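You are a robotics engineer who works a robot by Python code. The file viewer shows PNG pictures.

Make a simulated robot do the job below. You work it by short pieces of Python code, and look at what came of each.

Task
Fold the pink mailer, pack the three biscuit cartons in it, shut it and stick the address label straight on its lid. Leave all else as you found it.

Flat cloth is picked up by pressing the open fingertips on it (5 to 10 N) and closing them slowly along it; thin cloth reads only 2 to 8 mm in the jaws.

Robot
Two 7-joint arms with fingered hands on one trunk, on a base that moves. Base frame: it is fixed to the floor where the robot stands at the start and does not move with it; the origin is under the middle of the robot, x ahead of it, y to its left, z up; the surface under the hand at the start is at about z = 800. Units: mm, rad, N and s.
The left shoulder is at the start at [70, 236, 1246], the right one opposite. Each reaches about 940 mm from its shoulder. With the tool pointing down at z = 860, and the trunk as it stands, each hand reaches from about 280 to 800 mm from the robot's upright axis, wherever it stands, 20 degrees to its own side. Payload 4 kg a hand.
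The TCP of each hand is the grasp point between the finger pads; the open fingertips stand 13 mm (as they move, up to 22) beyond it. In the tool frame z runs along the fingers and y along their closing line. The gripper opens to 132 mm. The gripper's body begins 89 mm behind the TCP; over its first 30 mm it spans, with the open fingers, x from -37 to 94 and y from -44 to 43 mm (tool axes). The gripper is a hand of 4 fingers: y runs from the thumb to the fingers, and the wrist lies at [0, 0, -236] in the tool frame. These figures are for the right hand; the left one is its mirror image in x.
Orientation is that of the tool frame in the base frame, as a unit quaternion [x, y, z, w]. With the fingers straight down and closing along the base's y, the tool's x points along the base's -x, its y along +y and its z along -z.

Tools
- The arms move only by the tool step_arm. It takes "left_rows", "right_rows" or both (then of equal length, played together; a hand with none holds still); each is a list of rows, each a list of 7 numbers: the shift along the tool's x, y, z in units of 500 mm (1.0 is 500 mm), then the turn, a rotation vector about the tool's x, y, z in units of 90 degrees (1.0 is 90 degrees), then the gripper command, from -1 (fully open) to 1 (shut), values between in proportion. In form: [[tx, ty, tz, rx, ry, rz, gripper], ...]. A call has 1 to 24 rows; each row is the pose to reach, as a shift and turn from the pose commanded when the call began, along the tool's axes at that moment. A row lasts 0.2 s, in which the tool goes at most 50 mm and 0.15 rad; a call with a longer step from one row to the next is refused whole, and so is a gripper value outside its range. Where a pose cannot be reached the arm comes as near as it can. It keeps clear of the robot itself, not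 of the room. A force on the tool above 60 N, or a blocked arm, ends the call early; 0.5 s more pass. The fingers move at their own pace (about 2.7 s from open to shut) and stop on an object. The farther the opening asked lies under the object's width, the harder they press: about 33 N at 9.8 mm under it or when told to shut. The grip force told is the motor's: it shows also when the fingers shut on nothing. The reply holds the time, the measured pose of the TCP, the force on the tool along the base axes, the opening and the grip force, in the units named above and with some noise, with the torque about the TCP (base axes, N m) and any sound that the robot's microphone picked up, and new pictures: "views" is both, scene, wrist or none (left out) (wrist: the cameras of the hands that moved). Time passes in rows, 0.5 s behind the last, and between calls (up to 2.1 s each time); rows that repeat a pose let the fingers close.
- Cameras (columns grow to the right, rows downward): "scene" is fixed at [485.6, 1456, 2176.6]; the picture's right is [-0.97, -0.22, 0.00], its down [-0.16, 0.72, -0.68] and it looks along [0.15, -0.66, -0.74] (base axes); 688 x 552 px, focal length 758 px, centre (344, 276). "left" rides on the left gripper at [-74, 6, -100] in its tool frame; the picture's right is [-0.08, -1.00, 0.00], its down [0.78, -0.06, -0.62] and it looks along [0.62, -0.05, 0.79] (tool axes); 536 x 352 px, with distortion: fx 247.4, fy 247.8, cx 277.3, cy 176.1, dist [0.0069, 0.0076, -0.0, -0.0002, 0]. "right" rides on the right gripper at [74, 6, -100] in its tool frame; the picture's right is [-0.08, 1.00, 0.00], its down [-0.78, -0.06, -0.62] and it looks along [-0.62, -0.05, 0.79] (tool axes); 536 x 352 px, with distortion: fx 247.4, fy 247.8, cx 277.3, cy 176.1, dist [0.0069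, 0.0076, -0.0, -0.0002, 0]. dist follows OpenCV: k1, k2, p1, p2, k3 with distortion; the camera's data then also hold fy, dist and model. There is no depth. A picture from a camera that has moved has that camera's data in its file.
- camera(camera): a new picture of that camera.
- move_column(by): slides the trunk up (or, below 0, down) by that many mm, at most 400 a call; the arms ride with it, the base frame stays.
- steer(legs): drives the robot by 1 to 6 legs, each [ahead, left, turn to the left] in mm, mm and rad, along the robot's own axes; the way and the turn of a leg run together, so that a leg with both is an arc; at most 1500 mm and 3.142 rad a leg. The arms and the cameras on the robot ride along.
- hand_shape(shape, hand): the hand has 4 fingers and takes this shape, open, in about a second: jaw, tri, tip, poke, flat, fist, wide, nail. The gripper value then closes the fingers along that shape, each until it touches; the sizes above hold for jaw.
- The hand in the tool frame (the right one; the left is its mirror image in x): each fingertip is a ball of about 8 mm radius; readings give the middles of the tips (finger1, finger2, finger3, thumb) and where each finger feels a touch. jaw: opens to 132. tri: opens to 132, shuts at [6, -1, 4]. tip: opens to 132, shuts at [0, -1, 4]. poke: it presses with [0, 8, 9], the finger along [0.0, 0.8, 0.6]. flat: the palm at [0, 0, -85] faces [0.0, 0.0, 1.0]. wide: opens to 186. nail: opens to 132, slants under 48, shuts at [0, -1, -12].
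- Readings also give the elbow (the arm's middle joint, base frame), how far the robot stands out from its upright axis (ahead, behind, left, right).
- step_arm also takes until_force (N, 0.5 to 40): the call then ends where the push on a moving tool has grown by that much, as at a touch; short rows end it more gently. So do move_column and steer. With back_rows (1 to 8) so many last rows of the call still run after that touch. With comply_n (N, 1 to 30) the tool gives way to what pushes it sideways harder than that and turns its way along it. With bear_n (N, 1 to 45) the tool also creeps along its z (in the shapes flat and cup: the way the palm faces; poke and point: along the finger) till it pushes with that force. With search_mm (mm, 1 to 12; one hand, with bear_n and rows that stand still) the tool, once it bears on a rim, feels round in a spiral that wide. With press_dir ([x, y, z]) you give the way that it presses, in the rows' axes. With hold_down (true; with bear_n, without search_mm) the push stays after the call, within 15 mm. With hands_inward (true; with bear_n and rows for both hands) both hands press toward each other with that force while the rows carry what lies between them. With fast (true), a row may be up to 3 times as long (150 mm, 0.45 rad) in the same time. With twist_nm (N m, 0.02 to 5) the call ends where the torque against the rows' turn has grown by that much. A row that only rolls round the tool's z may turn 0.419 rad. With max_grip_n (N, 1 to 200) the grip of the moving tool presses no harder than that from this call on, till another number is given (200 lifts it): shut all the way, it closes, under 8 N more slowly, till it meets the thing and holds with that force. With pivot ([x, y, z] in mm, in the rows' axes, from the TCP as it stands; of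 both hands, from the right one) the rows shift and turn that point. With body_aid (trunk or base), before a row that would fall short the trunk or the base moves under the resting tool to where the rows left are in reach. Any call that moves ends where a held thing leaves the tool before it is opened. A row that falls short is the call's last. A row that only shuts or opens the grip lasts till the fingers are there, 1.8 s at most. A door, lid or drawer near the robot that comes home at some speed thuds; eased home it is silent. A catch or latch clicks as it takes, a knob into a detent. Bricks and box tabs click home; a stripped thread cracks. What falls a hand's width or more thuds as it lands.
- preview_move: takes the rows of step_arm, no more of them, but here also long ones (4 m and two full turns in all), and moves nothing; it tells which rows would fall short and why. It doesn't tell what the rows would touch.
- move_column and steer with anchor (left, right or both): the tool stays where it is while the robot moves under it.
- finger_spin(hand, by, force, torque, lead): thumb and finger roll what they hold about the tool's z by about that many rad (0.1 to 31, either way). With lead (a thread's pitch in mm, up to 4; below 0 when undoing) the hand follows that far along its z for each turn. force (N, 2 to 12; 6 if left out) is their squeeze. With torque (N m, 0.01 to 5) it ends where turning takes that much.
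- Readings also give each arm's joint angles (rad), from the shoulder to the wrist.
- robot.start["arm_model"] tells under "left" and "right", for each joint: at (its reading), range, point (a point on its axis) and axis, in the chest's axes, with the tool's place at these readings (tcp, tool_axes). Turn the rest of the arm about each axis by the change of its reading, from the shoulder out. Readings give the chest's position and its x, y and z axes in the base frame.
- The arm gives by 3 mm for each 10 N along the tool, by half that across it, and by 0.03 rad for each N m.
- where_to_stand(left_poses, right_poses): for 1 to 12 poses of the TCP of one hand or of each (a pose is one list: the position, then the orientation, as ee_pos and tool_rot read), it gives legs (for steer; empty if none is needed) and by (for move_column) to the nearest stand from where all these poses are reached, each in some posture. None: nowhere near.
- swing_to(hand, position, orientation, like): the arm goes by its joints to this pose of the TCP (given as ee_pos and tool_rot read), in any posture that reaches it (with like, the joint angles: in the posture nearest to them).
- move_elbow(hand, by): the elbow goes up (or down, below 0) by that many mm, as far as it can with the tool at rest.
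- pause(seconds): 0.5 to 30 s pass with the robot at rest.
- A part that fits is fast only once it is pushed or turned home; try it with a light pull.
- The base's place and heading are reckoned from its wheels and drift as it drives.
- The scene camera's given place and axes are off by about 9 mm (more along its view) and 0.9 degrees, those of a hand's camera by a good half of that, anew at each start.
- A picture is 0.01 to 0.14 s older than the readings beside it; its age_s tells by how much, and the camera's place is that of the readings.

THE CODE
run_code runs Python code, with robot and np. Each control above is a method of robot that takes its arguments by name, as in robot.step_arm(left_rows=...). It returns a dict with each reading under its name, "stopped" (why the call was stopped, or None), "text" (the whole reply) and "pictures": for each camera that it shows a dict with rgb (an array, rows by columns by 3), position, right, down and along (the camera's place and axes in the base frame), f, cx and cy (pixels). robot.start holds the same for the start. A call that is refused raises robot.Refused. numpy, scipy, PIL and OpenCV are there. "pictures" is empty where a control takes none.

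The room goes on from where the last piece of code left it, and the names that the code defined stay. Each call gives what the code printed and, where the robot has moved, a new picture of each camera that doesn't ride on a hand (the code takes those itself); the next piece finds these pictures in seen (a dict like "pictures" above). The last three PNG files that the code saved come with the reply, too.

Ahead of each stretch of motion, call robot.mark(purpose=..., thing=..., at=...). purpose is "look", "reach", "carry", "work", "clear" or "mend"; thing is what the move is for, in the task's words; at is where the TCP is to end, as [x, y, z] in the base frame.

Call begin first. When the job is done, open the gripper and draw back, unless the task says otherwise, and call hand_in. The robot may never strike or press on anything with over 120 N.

Request:
begin()

```text
The code runs in /workdir/runs/start0.
clock: 0.0
left_ee_pos: [390.5, 288.4, 1032.1]
left_tool_rot: [0.0, 1.0, 0.0, -0.001]
left_contact_force: [-0.6, -0.4, -0.7]
left_moment: [0.01, -0.01, 0.0]
left_finger_gap: 132.0
left_finger_force: 0.1
left_shape: jaw
left_fingertips: [[-23.0, 74.2, 5.5], [0.2, 73.9, 4.3], [22.9, 73.2, 5.5], [-0.7, -76.2, 4.2]]
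left_joint angles: [-0.41, 2.349, 0.469, 2.358, -0.991, 0.422, -1.881]
left_elbow: [192.8, 473.9, 1470.8]
right_ee_pos: [547.9, -117.9, 1027.6]
right_tool_rot: [-0.001, 1.0, -0.001, -0.001]
right_contact_force: [-0.1, -0.8, 0.5]
right_moment: [-0.01, 0.0, 0.0]
right_finger_gap: 132.1
right_finger_force: 0.1
right_shape: jaw
right_fingertips: [[22.6, 73.7, 4.8], [-0.3, 74.2, 5.0], [-22.7, 73.7, 4.8], [-0.3, -75.2, 4.1]]
right_joint angles: [1.946, 0.431, -1.819, 1.644, -1.461, 0.33, 1.189]
right_elbow: [375.4, -352.2, 1356.0]
trunk travel left (down, up): [-725.0, 215.0]
robot x, y, heading: [0.8, 3.0, -0.001]
stands out: [597.0, 288.0, 554.0, 426.0]
chest position: [3.7, -0.0, 1245.7]
chest axes: [[1.0, 0.0, -0.0033], [0.0, 1.0, -0.0007], [0.0033, 0.0007, 1.0]]
at 0 s; pictures: scene
```

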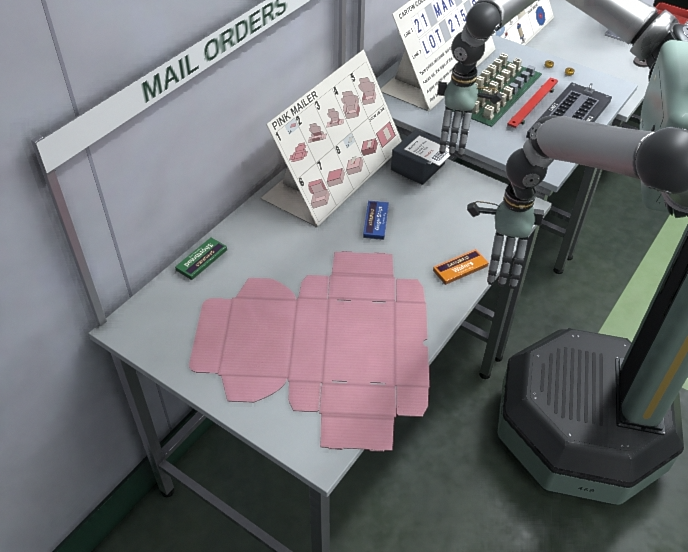

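```python
import numpy as np, cv2, json
from PIL import Image
print(robot.start.keys())
print(robot.start['arm_model'])
P={}
for c in ['scene','left','right']:
    r=robot.camera(camera=c)
    p=r['pictures'][c]; P[c]=p
    print(c,{k:v for k,v in p.items() if k!='rgb'})
    im=Image.fromarray(p['rgb']); im=im.resize((im.width*2,im.height*2),Image.LANCZOS); im.save(f'{c}.png')
print(r['text'])
```

```text
dict_keys(['stopped', 'text', 'clock', 'left_ee_pos', 'left_tool_rot', 'left_contact_force', 'left_moment', 'left_finger_gap', 'left_finger_force', 'left_shape', 'left_fingertips', 'left_joint angles', 'left_elbow', 'right_ee_pos', 'right_tool_rot', 'right_contact_force', 'right_moment', 'right_finger_gap', 'right_finger_force', 'right_shape', 'right_fingertips', 'right_joint angles', 'right_elbow', 'trunk travel left (down, up)', 'robot x, y, heading', 'stands out', 'chest position', 'chest axes', 'pictures', 'arm_model'])
{'left': {'at': [-0.40963, 2.34869, 0.46949, 2.35707, -0.99205, 0.42272, -1.88094], 'range': [[-1.15192, 2.96706], [-0.40143, 2.56563], [-2.56563, 2.56563], [0.03491, 2.51327], [-1.46608, 1.46608], [-2.00713, 2.00713], [-3.00197, 3.00197]], 'point': [[65.8, 161.4, 0.6], [65.8, 234.6, 0.7], [94.7, 308.8, 67.9], [191.9, 472.0, 223.0], [351.4, 276.7, 96.9], [382.5, 286.6, 25.5], [382.8, 286.7, -29.5]], 'axis': [[0.0, -1.0, -0.0007], [0.9186, 0.0003, -0.3952], [-0.2774, -0.712, -0.6451], [0.1645, 0.6264, -0.762], [-0.8659, -0.2783, -0.4157], [-0.3055, 0.9522, -0.001], [-0.0059, -0.0009, 1.0]], 'slides': [False, False, False, False, False, False, False], 'tcp': [383.9, 286.8, -210.8], 'tool_axes': [[-1.0, -0.0003, -0.0059], [-0.0003, 1.0, 0.0009], [0.0059, 0.0009, -1.0]]}, 'right': {'at': [1.94569, 0.43075, -1.81776, 1.64323, -1.46102, 0.33004, 1.18909],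 'range': [[-1.15192, 2.96706], [-0.40143, 2.56563], [-2.56563, 2.56563], [0.03491, 2.51327], [-1.46608, 1.46608], [-2.00713, 2.00713], [-3.00197, 3.00197]], 'point': [[65.8, -163.1, 0.4], [65.8, -236.4, 0.3], [153.8, -279.9, 35.3], [373.8, -353.9, 114.3], [514.6, -110.3, 96.3], [538.6, -119.7, 22.2], [538.9, -119.7, -32.8]], 'axis': [[0.0, -1.0, -0.0007], [0.3692, 0.0007, -0.9293], [0.8444, -0.4178, 0.3352], [-0.2631, 0.2215, 0.939], [0.876, -0.3529, 0.3287], [0.373, 0.9278, 0.0022], [0.0055, 0.0002, -1.0]], 'slides': [False, False, False, False, False, False, False], 'tcp': [539.9, -119.7, -214.1], 'tool_axes': [[-1.0, 0.0005, -0.0055], [0.0005, 1.0, 0.0002], [0.0055, 0.0002, -1.0]]}}
scene {'position': array([ 485.6, 1456. , 2176.6]), 'right': array([-0.9748, -0.223 ,  0.    ]), 'down': array([-0.164 ,  0.717 , -0.6775]), 'along': array([ 0.1511, -0.6604, -0.7355]), 'f': 758.3, 'cx': 344.0, 'cy': 276.0, 'age_s': 0.102}
left {'position': array([ 464.4,  294.3, 1131.8]), 'right': array([ 7.79e-02, -9.97e-01, -1.00e-04]), 'down': array([-0.7838, -0.0613,  0.618 ]), 'along': array([-0.6161, -0.048 , -0.7862]), 'f': 247.4, 'cx': 277.3, 'cy': 176.1, 'fy': 247.8, 'dist': array([ 0.0069,  0.0076, -0.    , -0.0002,  0.    ]), 'model': 'radial', 'age_s': 0.047}
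right {'position': array([ 472.1, -112. , 1129.4]), 'right': array([ 0.0781,  0.997 , -0.0011]), 'down': array([ 0.7852, -0.0609,  0.6163]), 'along': array([ 0.6143, -0.0491, -0.7875]), 'f': 247.4, 'cx': 277.3, 'cy': 176.1, 'fy': 247.8, 'dist': array([ 0.0069,  0.0076, -0.    , -0.0002,  0.    ]), 'model': 'radial', 'age_s': 0.043}
taken
at 0 s; pictures: scene.png, left.png, right.png
```

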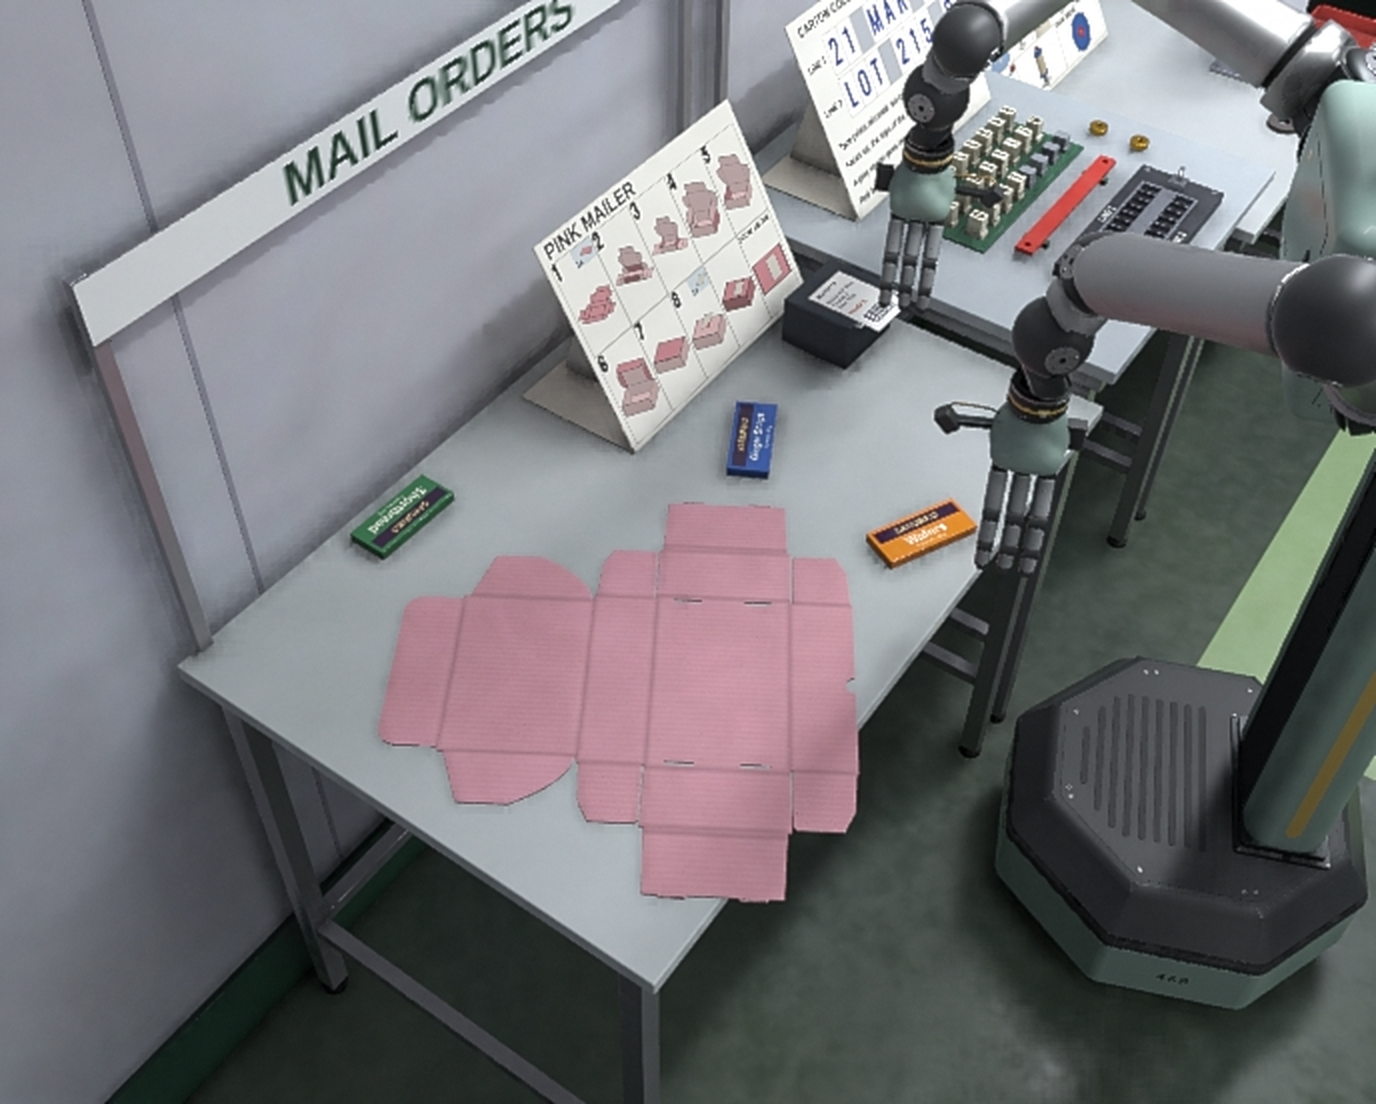

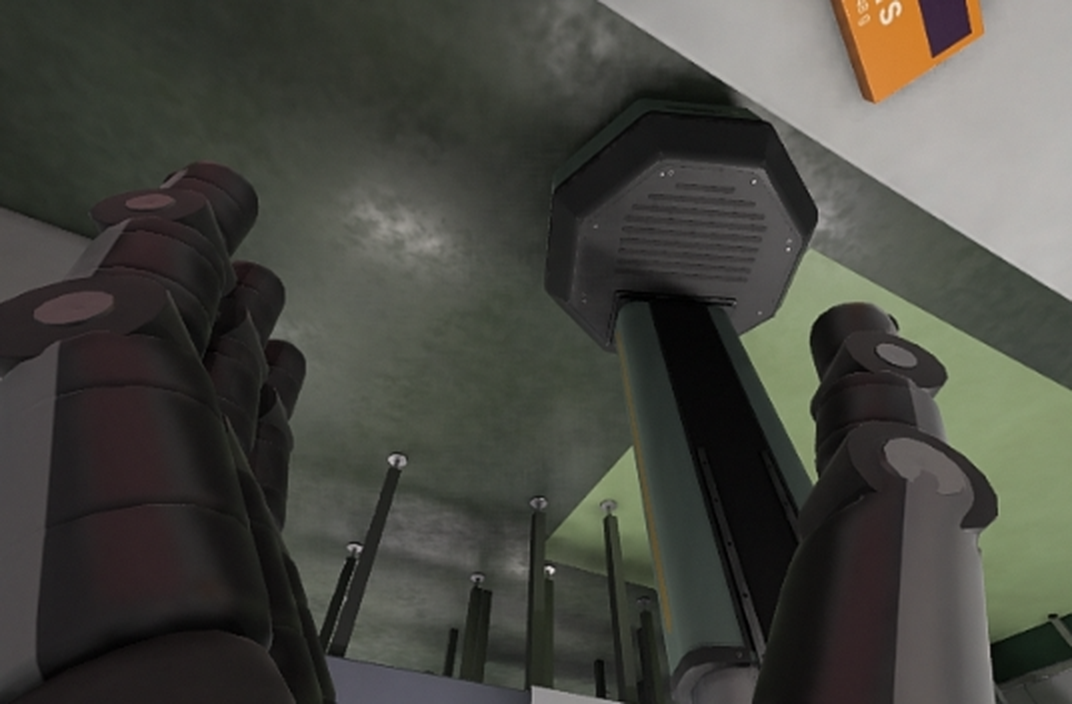

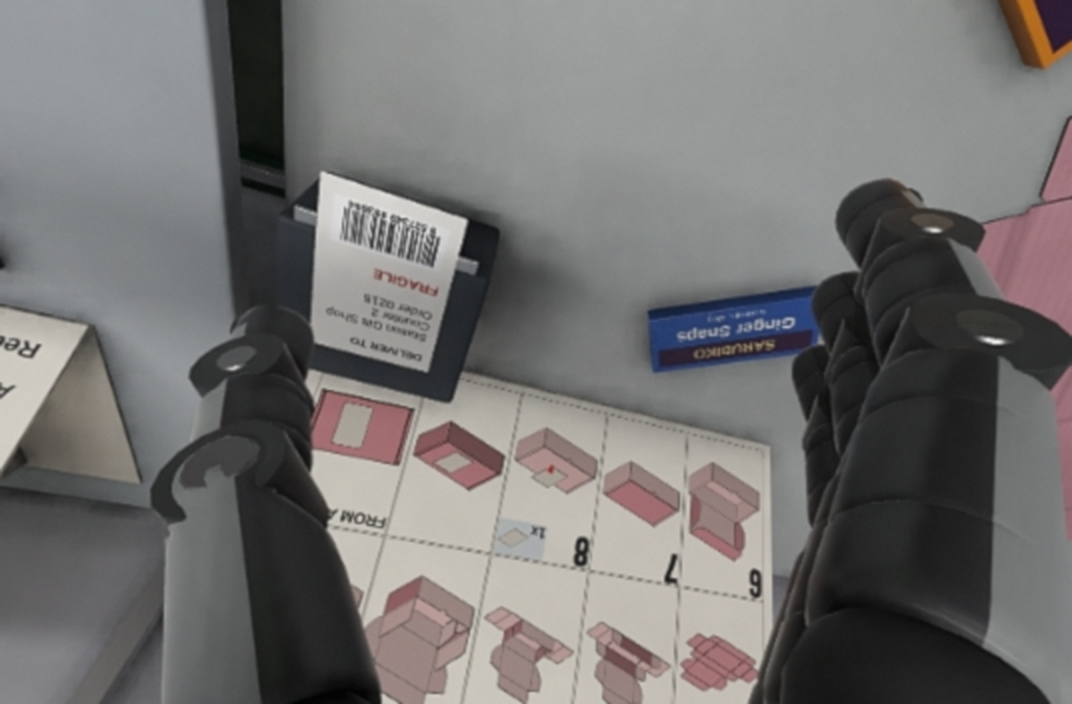

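```python
def grab(c,n=6):
    ims=[]
    for i in range(n):
        p=robot.camera(camera=c)['pictures'][c]; ims.append(p['rgb'].astype(np.float32))
    q=dict(p); q['rgb']=np.clip(np.mean(ims,0),0,255).astype(np.uint8); return q
S0=grab('scene',10); R0=grab('right',8); L0=grab('left',4)
def proj(p,X):
    X=np.asarray(X,float); d=X-p['position']
    x=d@p['right']/(d@p['along']); y=d@p['down']/(d@p['along'])
    if 'dist' in p:
        k1,k2,p1,p2,k3=p['dist']; r2=x*x+y*y; s=1+k1*r2+k2*r2*r2+k3*r2**3
        x,y=x*s+2*p1*x*y+p2*(r2+2*x*x), y*s+p1*(r2+2*y*y)+2*p2*x*y
    return np.stack([p['cx']+p['f']*x,p['cy']+p.get('fy',p['f'])*y],-1)
def ray(p,u,v):
    x=(u-p['cx'])/p['f']; y=(v-p['cy'])/p.get('fy',p['f'])
    if 'dist' in p:
        K=np.array([[p['f'],0,p['cx']],[0,p['fy'],p['cy']],[0,0,1.]])
        x,y=cv2.undistortPoints(np.array([[[u,v]]],float),K,np.array(p['dist'],float))[0,0]
    d=p['along']+x*p['right']+y*p['down']; return d/np.linalg.norm(d)
def hit(p,u,v,z=800):
    d=ray(p,u,v); t=(z-p['position'][2])/d[2]; return p['position']+t*d
def crop(p,box,s,name):
    im=Image.fromarray(p['rgb']).crop(box); im=im.resize((int(im.width*s),int(im.height*s)),Image.BICUBIC); im.save(name); return im
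def warp(p,o,ex,ey,w,h,s):
    # picture of plane: pixel (i,j) -> o+ex*i/s+ey*j/s
    I,J=np.meshgrid(np.arange(int(w*s)),np.arange(int(h*s)))
    X=np.asarray(o,float)+I[...,None]/s*np.asarray(ex,float)+J[...,None]/s*np.asarray(ey,float)
    uv=proj(p,X).astype(np.float32)
    bad=((X-p['position'])@p['along'])<=1
    uv[bad]=-100
    return cv2.remap(p['rgb'],uv[...,0],uv[...,1],cv2.INTER_CUBIC)
def topview(p,x0,x1,y0,y1,z,s,name,step=50):
    im=warp(p,[x1,y1,z],[0,-1,0],[-1,0,0],y1-y0,x1-x0,s).copy()
    for x in range(int(np.ceil(x0/step)*step),int(x1)+1,step):
        cv2.putText(im,str(x),(2,int((x1-x)*s)+4),0,0.4,(255,255,0),1)
        for y in range(int(np.ceil(y0/step)*step),int(y1)+1,step):
            cv2.circle(im,(int((y1-y)*s),int((x1-x)*s)),1,(255,0,0),-1)
    for y in range(int(np.ceil(y0/step)*step),int(y1)+1,step):
        cv2.putText(im,str(y),(int((y1-y)*s)-12,12),0,0.4,(255,255,0),1)
    Image.fromarray(im).save(name); return im
topview(S0,250,1300,-350,1050,800,0.95,'top.png')
crop(S0,(255,40,410,235),6,'card.png')
im=Image.fromarray(R0['rgb']).crop((140,170,400,352)).rotate(180).resize((1300,910),Image.BICUBIC); im.save('card2.png')
```

```text
at 0 s; pictures: top.png, card.png, card2.png
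```

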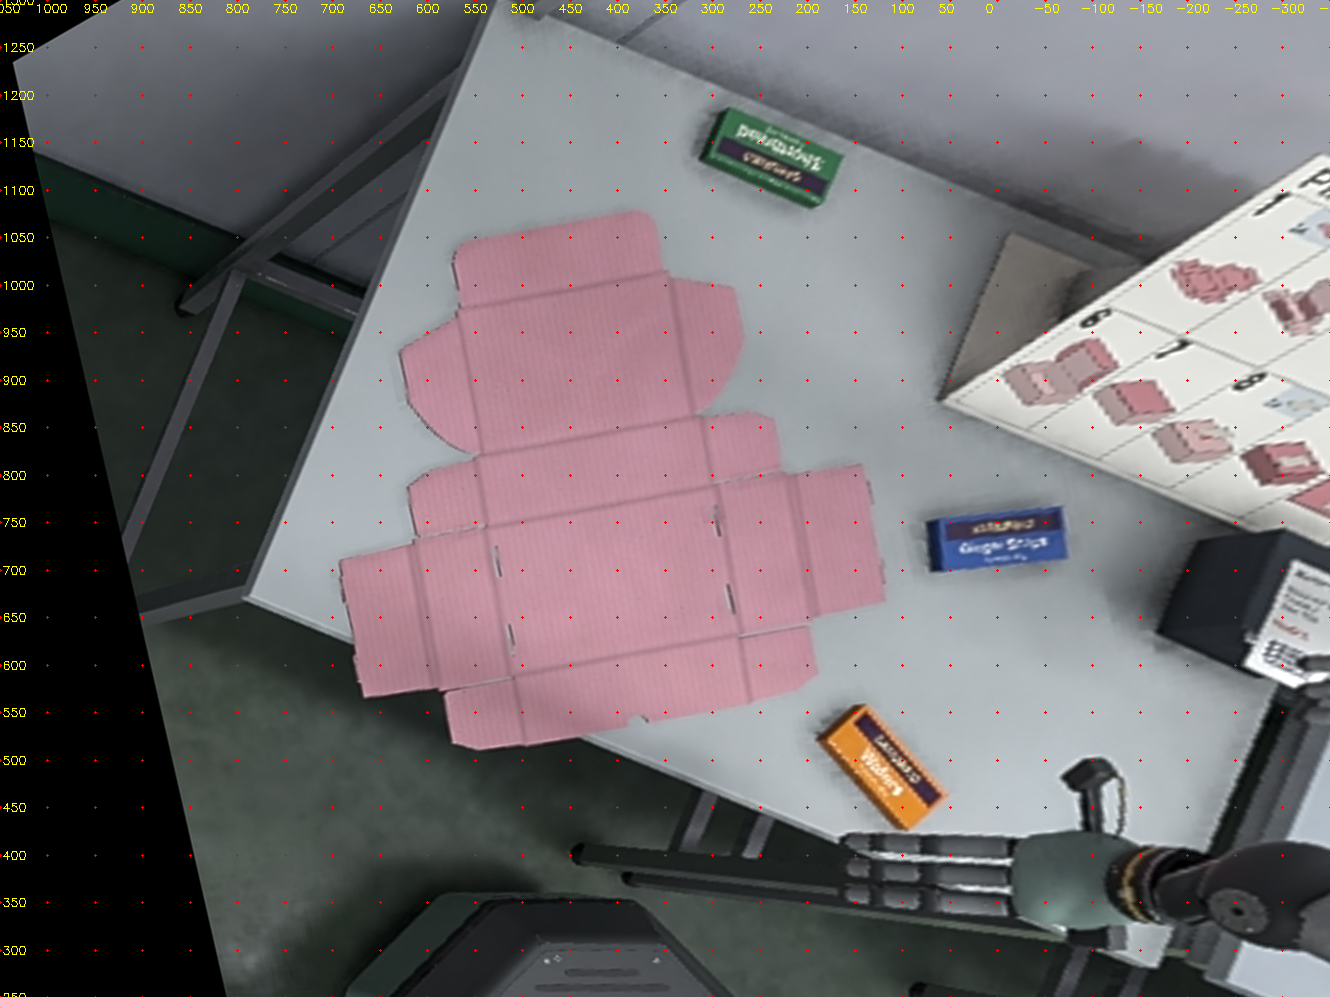

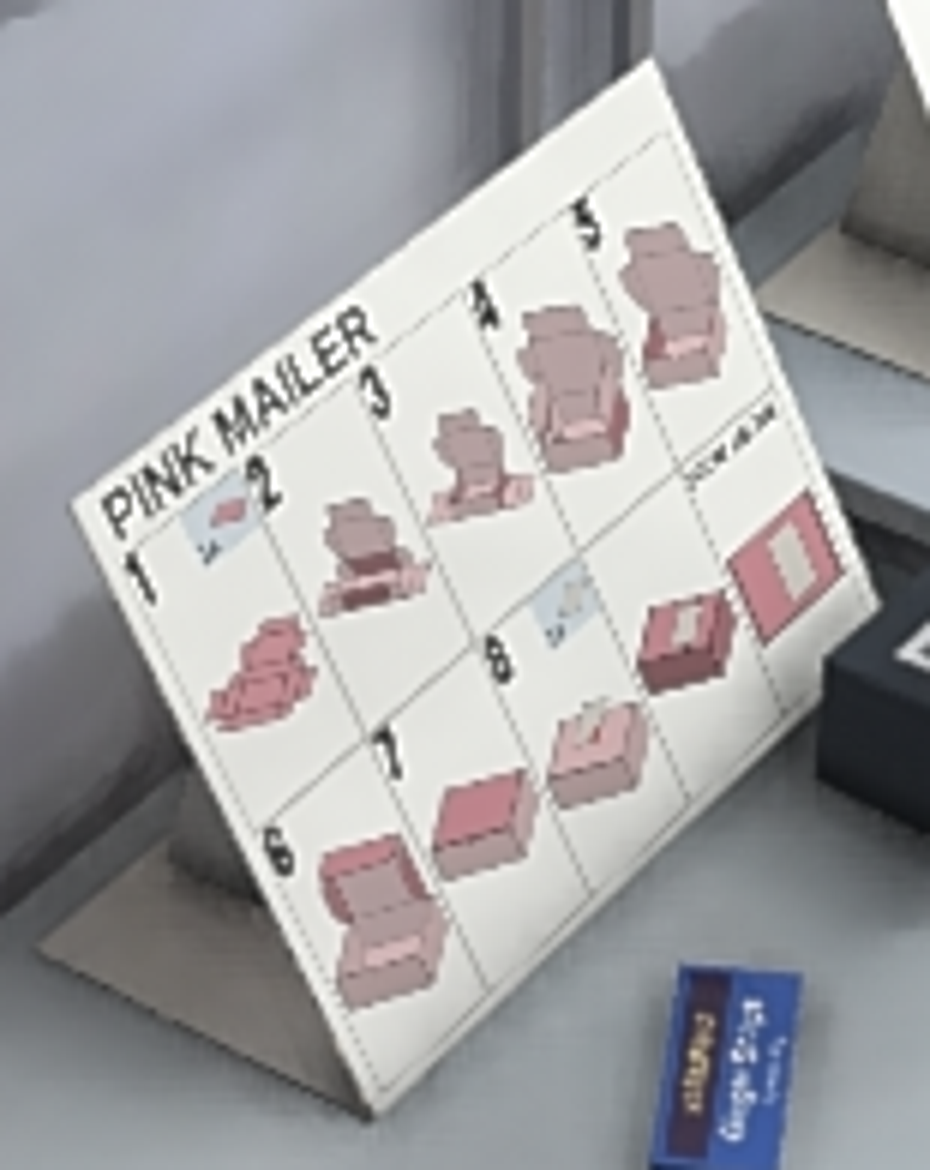

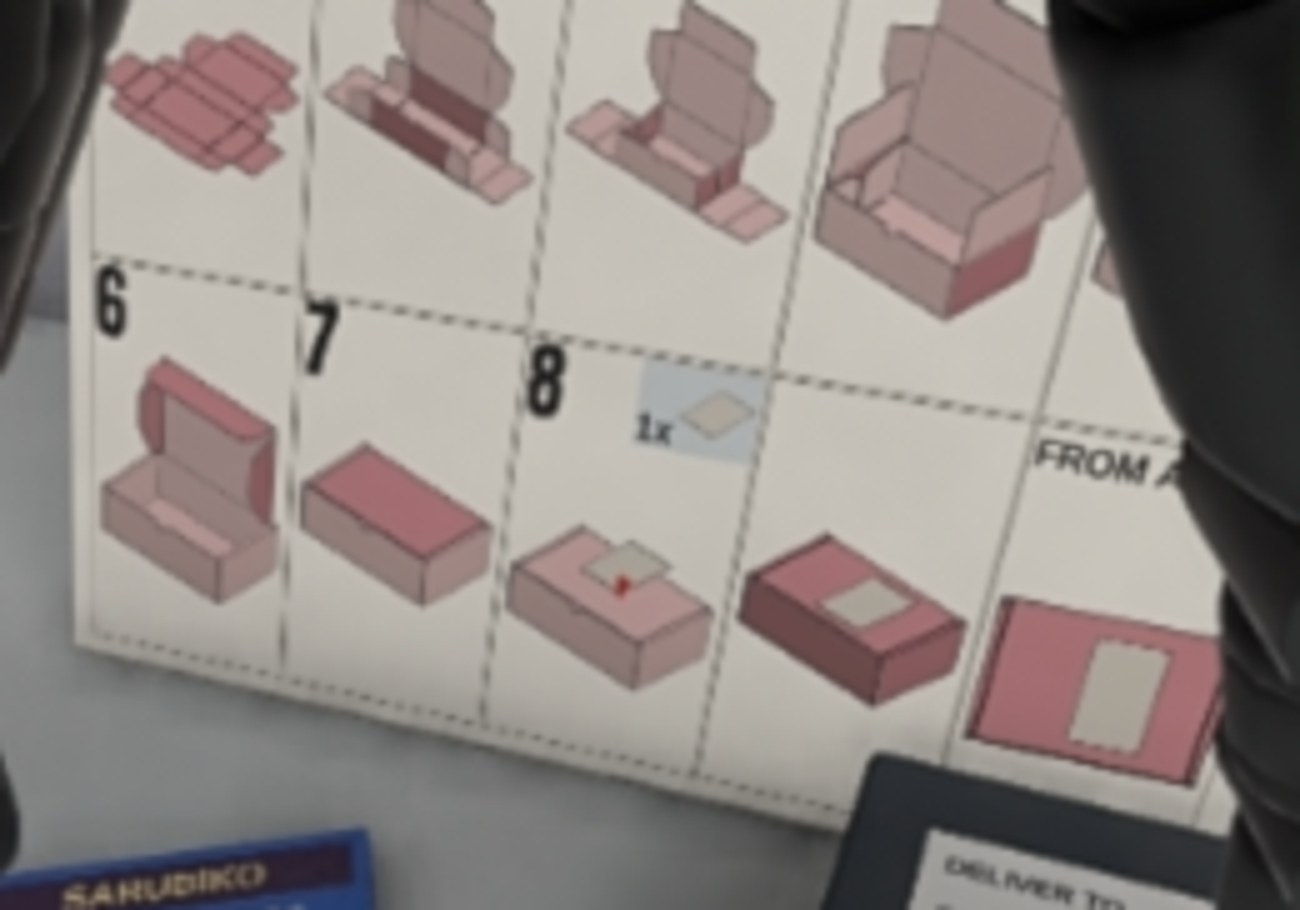

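```python
crop(S0,(180,240,440,460),5,'a.png')
crop(S0,(380,60,580,300),5,'b.png')
crop(R0,(400,0,536,280),4,'c.png')
```

```text
at 0 s; pictures: a.png, b.png, c.png
```

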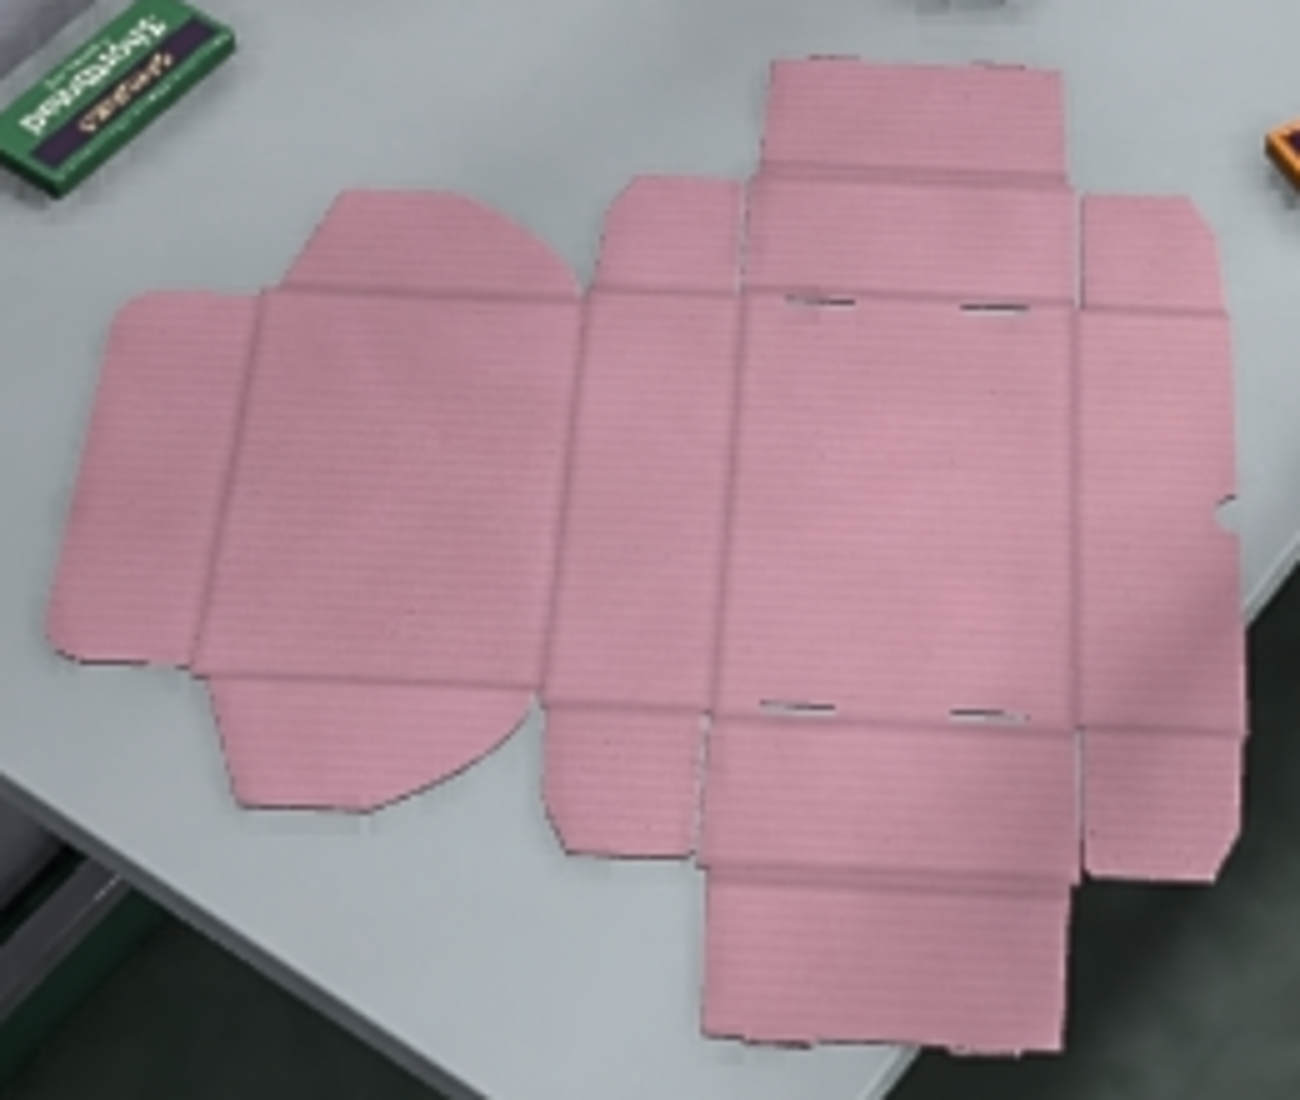

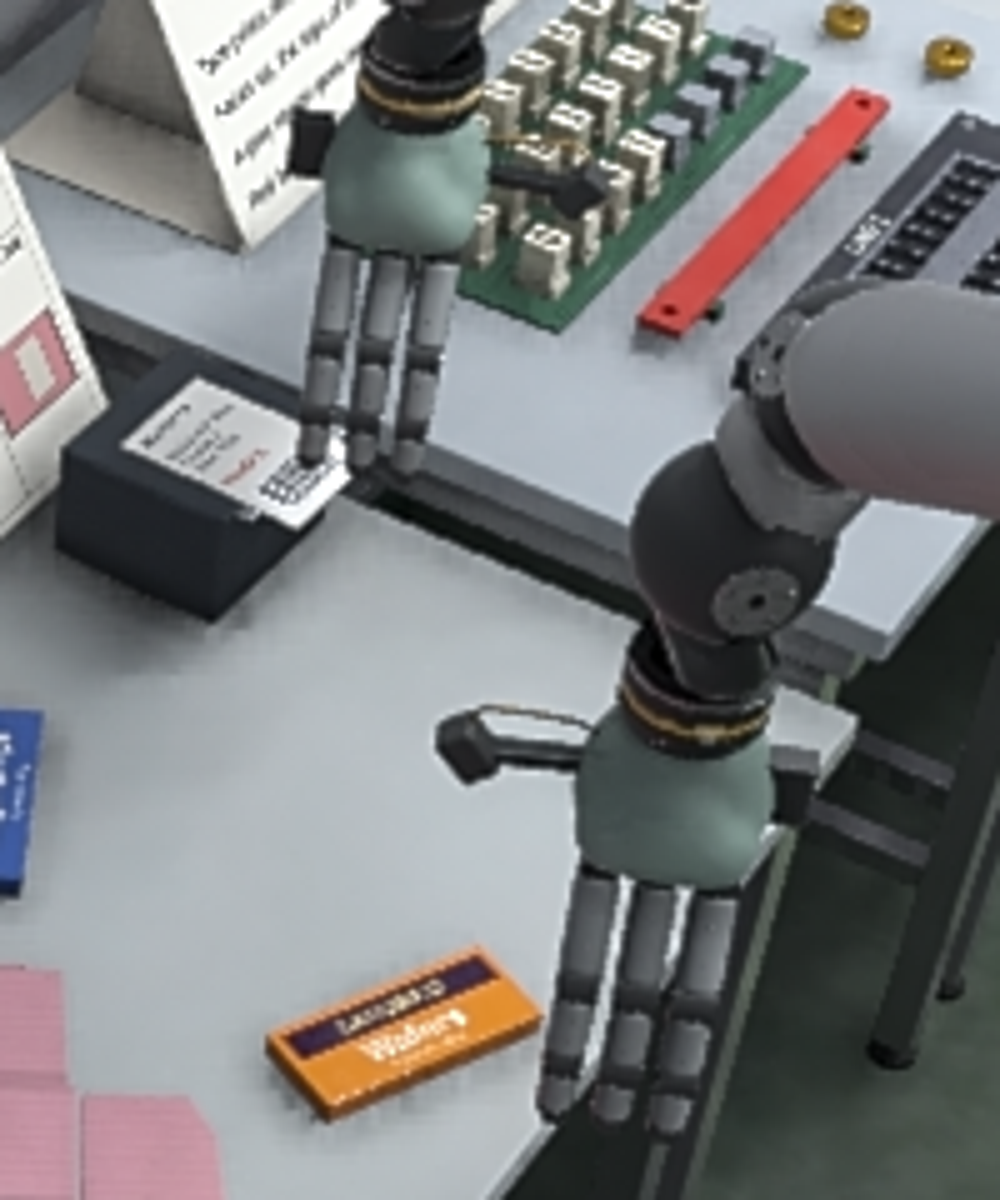

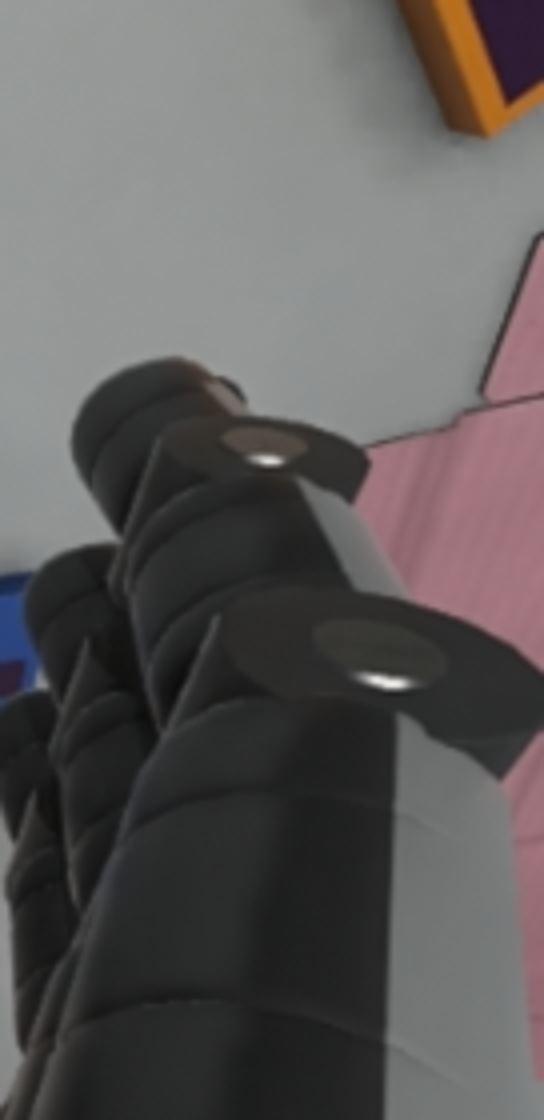

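```python
from scipy.spatial.transform import Rotation as Rot
from scipy.optimize import least_squares
st=robot.start
def tips(r,h):
    R=Rot.from_quat(r[h+'_tool_rot']).as_matrix(); return np.array(r[h+'_ee_pos'])+np.array(r[h+'_fingertips'])@R.T
for h in ['left','right']:
    print(h,tips(st,h).round(1),proj(S0,tips(st,h)).round(1))
def mark_pts(p,pts,box,s,name,col=(255,255,0),lines=None):
    im=np.array(Image.fromarray(p['rgb']).crop(box).resize((int((box[2]-box[0])*s),int((box[3]-box[1])*s)),Image.BICUBIC))
    f=lambda uv:(int(round((uv[0]+0.5-box[0])*s)),int(round((uv[1]+0.5-box[1])*s)))
    for X in pts:
        if (np.array(X)-p['position'])@p['along']>5: cv2.circle(im,f(proj(p,X)),3,col,-1)
    for L in (lines or []):
        L=np.array(L,float)
        for a,b in zip(L[:-1],L[1:]):
            Q=np.linspace(a,b,8)
            if ((Q-p['position'])@p['along']).min()<15: continue
            uv=proj(p,Q)
            if np.abs(uv).max()>3000: continue
            for c,d in zip(uv[:-1],uv[1:]): cv2.line(im,f(c),f(d),col,1,cv2.LINE_AA)
    Image.fromarray(im).save(name)
mark_pts(S0,list(tips(st,'left'))+list(tips(st,'right'))+[L0['position'],R0['position']],(380,60,580,300),5,'b.png')
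topview(R0,400,950,-350,300,800,2,'a.png')
topview(L0,300,600,-100,300,800,2,'c.png')
print(proj(R0,tips(st,'right')),proj(L0,tips(st,'left')))
```

```text
left [[ 413.5  362.6 1026.6]
 [ 390.3  362.3 1027.8]
 [ 367.6  361.6 1026.6]
 [ 391.2  212.2 1027.9]] [[497.  279.4]
 [508.5 280.8]
 [519.6 282.7]
 [513.6 231. ]]
right [[ 525.1  -44.3 1022.7]
 [ 548.   -43.7 1022.5]
 [ 570.4  -44.2 1022.6]
 [ 548.3 -193.1 1023.6]] [[465.6 152.6]
 [456.2 151.5]
 [447.1 150. ]
 [463.4 115.7]]
[[434.80023874 114.05221602]
 [421.54808105 155.74658048]
 [409.78466341 188.89317299]
 [138.86720982 175.41600289]] [[115.55917307 110.17462518]
 [130.16909416 155.35944698]
 [144.16024266 188.19539349]
 [421.84287426 172.6825302 ]]
at 0 s; pictures: b.png, a.png, c.png
```

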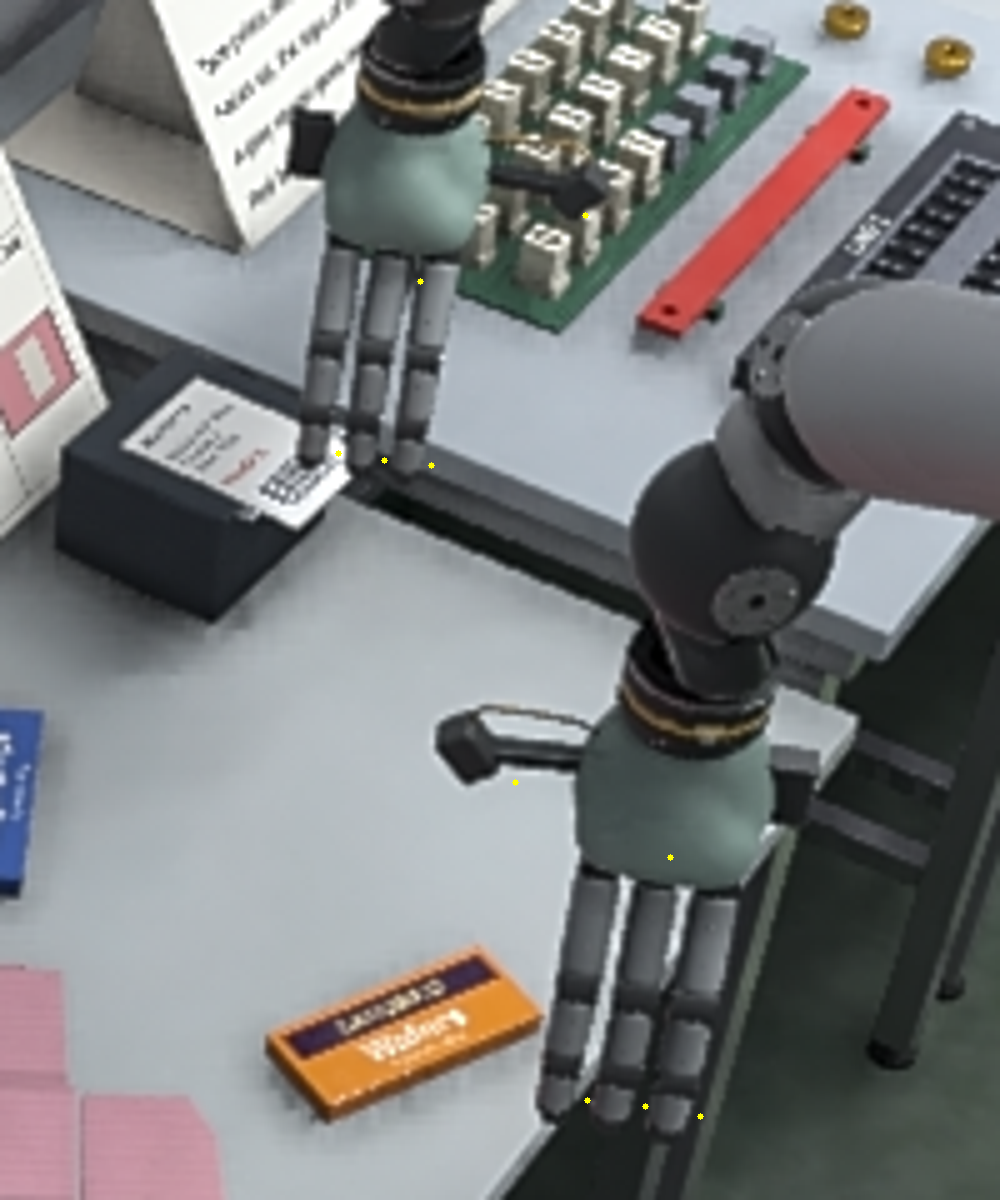

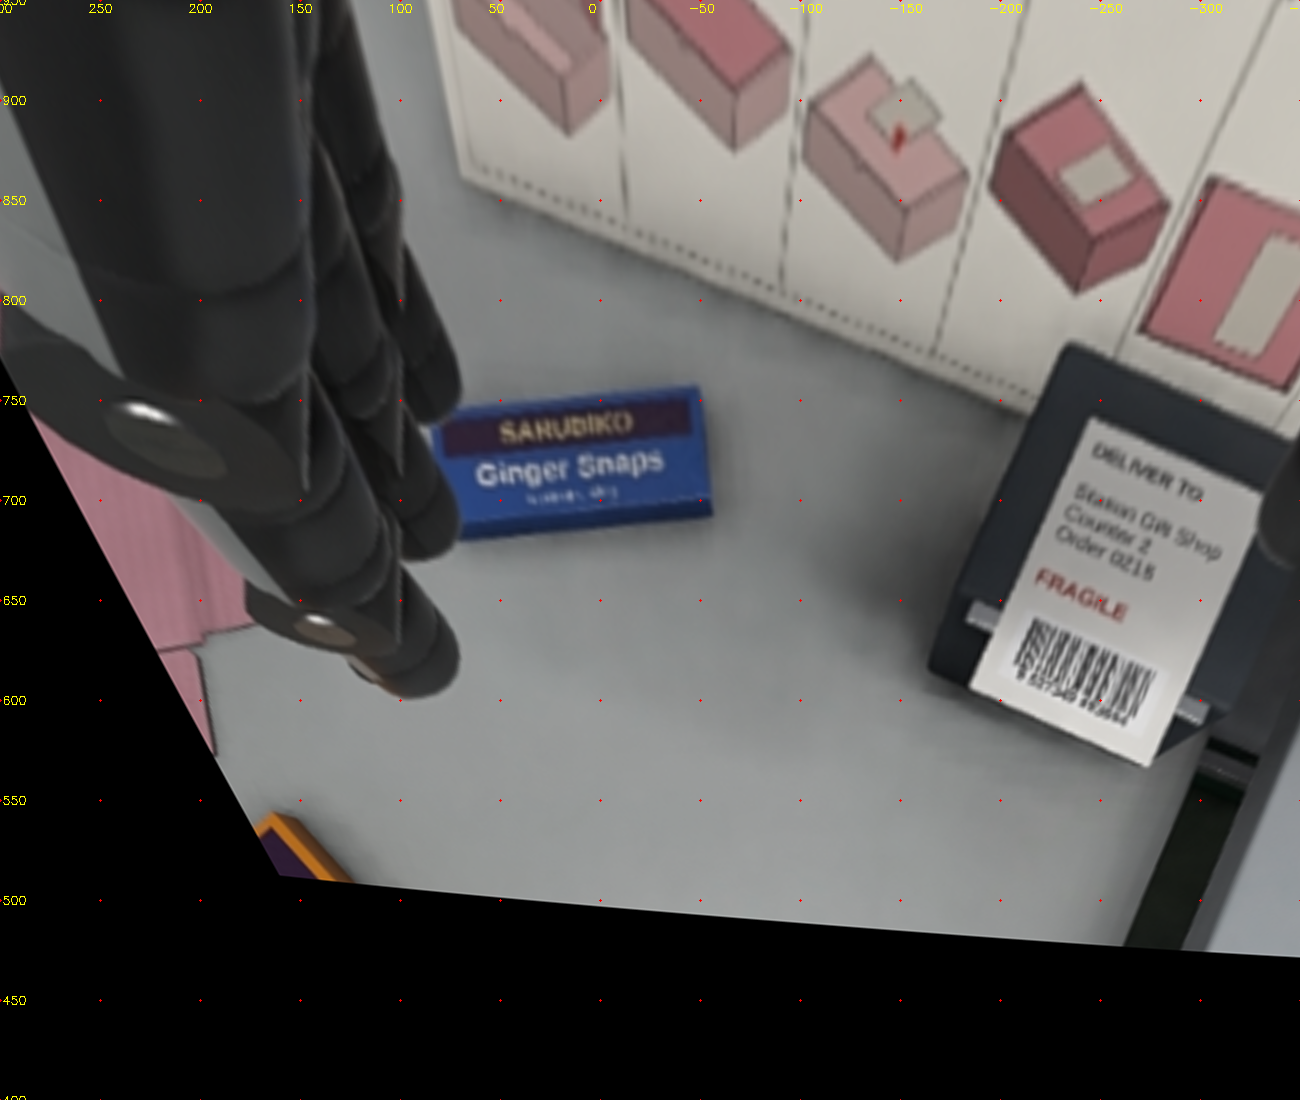

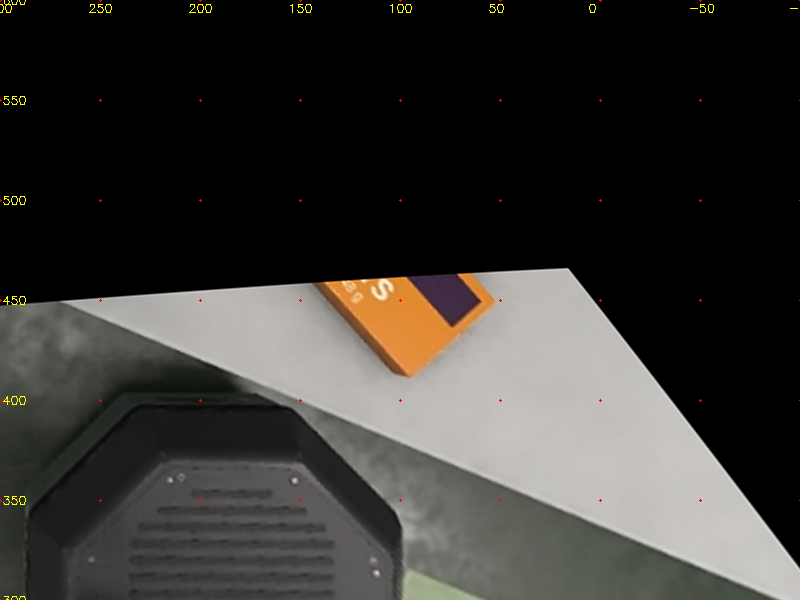

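```python
def corr(p,x):
    q=dict(p); Rr=Rot.from_rotvec(x[:3]).as_matrix()
    for k in ['right','down','along']: q[k]=Rr@p[k]
    q['position']=p['position']+x[3:6]; return q
obs=[(tips(st,'left')[0],(557,1098)),(tips(st,'left')[1],(612,1104)),(tips(st,'left')[2],(668,1113)),
     (tips(st,'right')[2],(312,446)),(tips(st,'right')[1],(360,453)),(tips(st,'right')[0],(405,459))]
obs=[(X,np.array([380+u/5-.5,60+v/5-.5])) for X,(u,v) in obs]
A=lambda u,v:np.array([180+u/5-.5,240+v/5-.5])
# points shared with the right camera (taken on z=800)
sh=[(np.array([625.,201,801]),A(1084,195)),(np.array([862.,70,800]),np.array([255+372/6-.5,40+1118/6-.5]))]
def f(x):
    q=corr(S0,x); r=[(proj(q,X)-uv)/0.6 for X,uv in obs]+[(proj(q,X)-uv)/2.5 for X,uv in sh]
    return np.concatenate(r+[x[:3]/0.009,x[3:]/6])
sol=least_squares(f,np.zeros(6),x_scale=[.01]*3+[5]*3); XS=sol.x; print(XS,sol.fun.round(1))
S0c=corr(S0,XS)
pts=dict(BR=(745,293),FR=(1077,305),FL=(1076,728),BL=(712,712),bwR=(587,290),bwL=(545,703),lidR=(262,290),lidL=(193,672),
 fwR=(1227,315),fwL=(1247,735),earFR=(1084,195),earFR2=(1188,197),earFL=(1087,878),earFL2=(1214,881),earBR=(740,180),earBL=(692,857),
 inR1=(773,60),inR2=(1060,70),inL1=(702,1034),inL2=(1063,1050),outR1=(750,178),outR2=(1073,188),outL1=(697,866),outL2=(1080,884),
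 wR0=(280,288),wR1=(342,190),wR2=(450,191),wR3=(580,290),wL0=(210,680),wL1=(240,805),wL2=(370,811),wL3=(533,695),tuckR=(112,320),tuckL=(47,630),
 sl1=(787,298),sl2=(854,302),sl3=(960,307),sl4=(1028,309),sl5=(761,704),sl6=(835,708),sl7=(951,712),sl8=(1027,717),notch=(1213,515))
W={k:hit(S0c,*A(*v),z=801.5) for k,v in pts.items()}
c=np.mean([W[k] for k in ['BR','FR','FL','BL']],0)
v=(W['lidR']+W['lidL'])/2-(W['fwR']+W['fwL'])/2; v/=np.linalg.norm(v); u=np.cross(v,[0,0,1])
print(c,np.degrees(np.arctan2(v[1],v[0])))
for k in W: print(k,np.round([(W[k]-c)@u,(W[k]-c)@v],1))
T=lambda u,v:hit(S0c,u/2-.5,v/2-.5)
tc=[T(178,666),T(655,988),T(1102,408)]
print([t.round() for t in tc],[np.round([(t-c)@u,(t-c)@v]) for t in tc])
```

```text
[ 1.65951822e-03  1.02841367e-02  9.85478992e-04 -2.06364656e+00
 -3.29570346e+00  6.69803820e-01] [-0.4 -0.6  0.4 -0.2  0.2  0.2  0.3  0.1 -0.6  0.3  0.1  0.2  0.1 -0.1
 -0.1  0.4  0.2  1.1  0.1 -0.3 -0.5  0.1]
[672.66397752 407.04774801 801.5       ] 10.337539617020797
BR [120.4  79.3]
FR [121.4 -79.5]
FL [-121.   -79.2]
BL [-120.9   79.4]
bwR [118.3 154.9]
bwL [-120.   152.5]
lidR [109.9 310.1]
lidL [-111.7  308.2]
fwR [ 119.  -151.1]
fwL [-120.7 -153.4]
earFR [192.7 -83. ]
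earFR2 [ 194.1 -133.9]
earFL [-196.5  -83.8]
earFL2 [-195.2 -137.3]
earBR [193.5  86.1]
earBL [-194.8   83. ]
inR1 [276.6  74.4]
inR2 [277.5 -70.9]
inL1 [-278.5   73.2]
inL2 [-278.3  -73.9]
outR1 [195.1  81.3]
outR2 [197.1 -77.6]
outL1 [-199.1   80.6]
outL2 [-199.6  -80.9]
wR0 [111.6 301.6]
wR1 [176.3 280.4]
wR2 [178.5 227.5]
wR3 [118.1 158.3]
wL0 [-115.5  300.1]
wL1 [-178.9  277.4]
wL2 [-179.1  221.7]
wL3 [-116.   158.1]
tuckR [ 87.4 378.3]
tuckL [-92.7 376.1]
sl1 [118.4  59.1]
sl2 [117.6  27. ]
sl3 [117.1 -23.7]
sl4 [117.6 -56.2]
sl5 [-115.6   58.3]
sl6 [-116.    25.9]
sl7 [-115.4  -24.7]
sl8 [-116.3  -57.8]
notch [  -1.4 -141.5]
[array([1283.,  530.,  800.]), array([656., 790., 800.]), array([ 268., -166.,  800.])] [array([-12., 623.]), array([-380.,   53.]), array([ 491., -501.])]
at 0 s; pictures: none, as the robot has not moved
```

```python
AM=robot.start['arm_model']
def fk(h,q,full=False):
    m=AM[h]; R=np.eye(3); t=np.zeros(3); pts=[]; axs=[]
    for i in range(7):
        a=np.array(m['axis'][i],float); a/=np.linalg.norm(a); p=np.array(m['point'][i],float)
        pts.append(R@p+t); axs.append(R@a)
        Ri=Rot.from_rotvec(a*(q[i]-m['at'][i])).as_matrix()
        t=R@(p-Ri@p)+t; R=R@Ri
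    P=R@np.array(m['tcp'])+t; Rt=R@np.array(m['tool_axes']).T
    return (P,Rt,np.array(pts),np.array(axs)) if full else (P,Rt)
def ik(h,P,R,q0,n=60,mid=0.02):
    lo,hi=np.array(AM[h]['range']).T; q=np.array(q0,float)
    for it in range(n):
        p,Rt,pts,axs=fk(h,q,True)
        e=np.r_[(P-p)/300,Rot.from_matrix(R@Rt.T).as_rotvec()]
        J=np.vstack([np.cross(axs,p-pts).T/300,axs.T])
        Ji=J.T@np.linalg.inv(J@J.T+1e-3*np.eye(6))
        g=-((q-(lo+hi)/2)/((hi-lo)/2))**5*(hi-lo)/2
        dq=Ji@e+(np.eye(7)-Ji@J)@g*(0.2 if it<n-8 else 0)
        dq*=min(1,0.4/np.abs(dq).max()); q=np.clip(q+dq,lo+.02,hi-.02)
    p,Rt,pts,axs=fk(h,q,True)
    return q,np.linalg.norm(P-p),np.linalg.norm(Rot.from_matrix(R@Rt.T).as_rotvec()),pts
for h in AM: print(fk(h,AM[h]['at'],True)[2].round())
crop(L0,(380,130,500,260),8,'a.png')
crop(R0,(390,70,510,200),8,'b.png')
crop(R0,(60,130,180,260),8,'c.png')
```

```text
[[ 66. 161.   1.]
 [ 66. 235.   1.]
 [ 95. 309.  68.]
 [192. 472. 223.]
 [351. 277.  97.]
 [382. 287.  26.]
 [383. 287. -30.]]
[[  66. -163.    0.]
 [  66. -236.    0.]
 [ 154. -280.   35.]
 [ 374. -354.  114.]
 [ 515. -110.   96.]
 [ 539. -120.   22.]
 [ 539. -120.  -33.]]
at 0 s; pictures: a.png, b.png, c.png
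```

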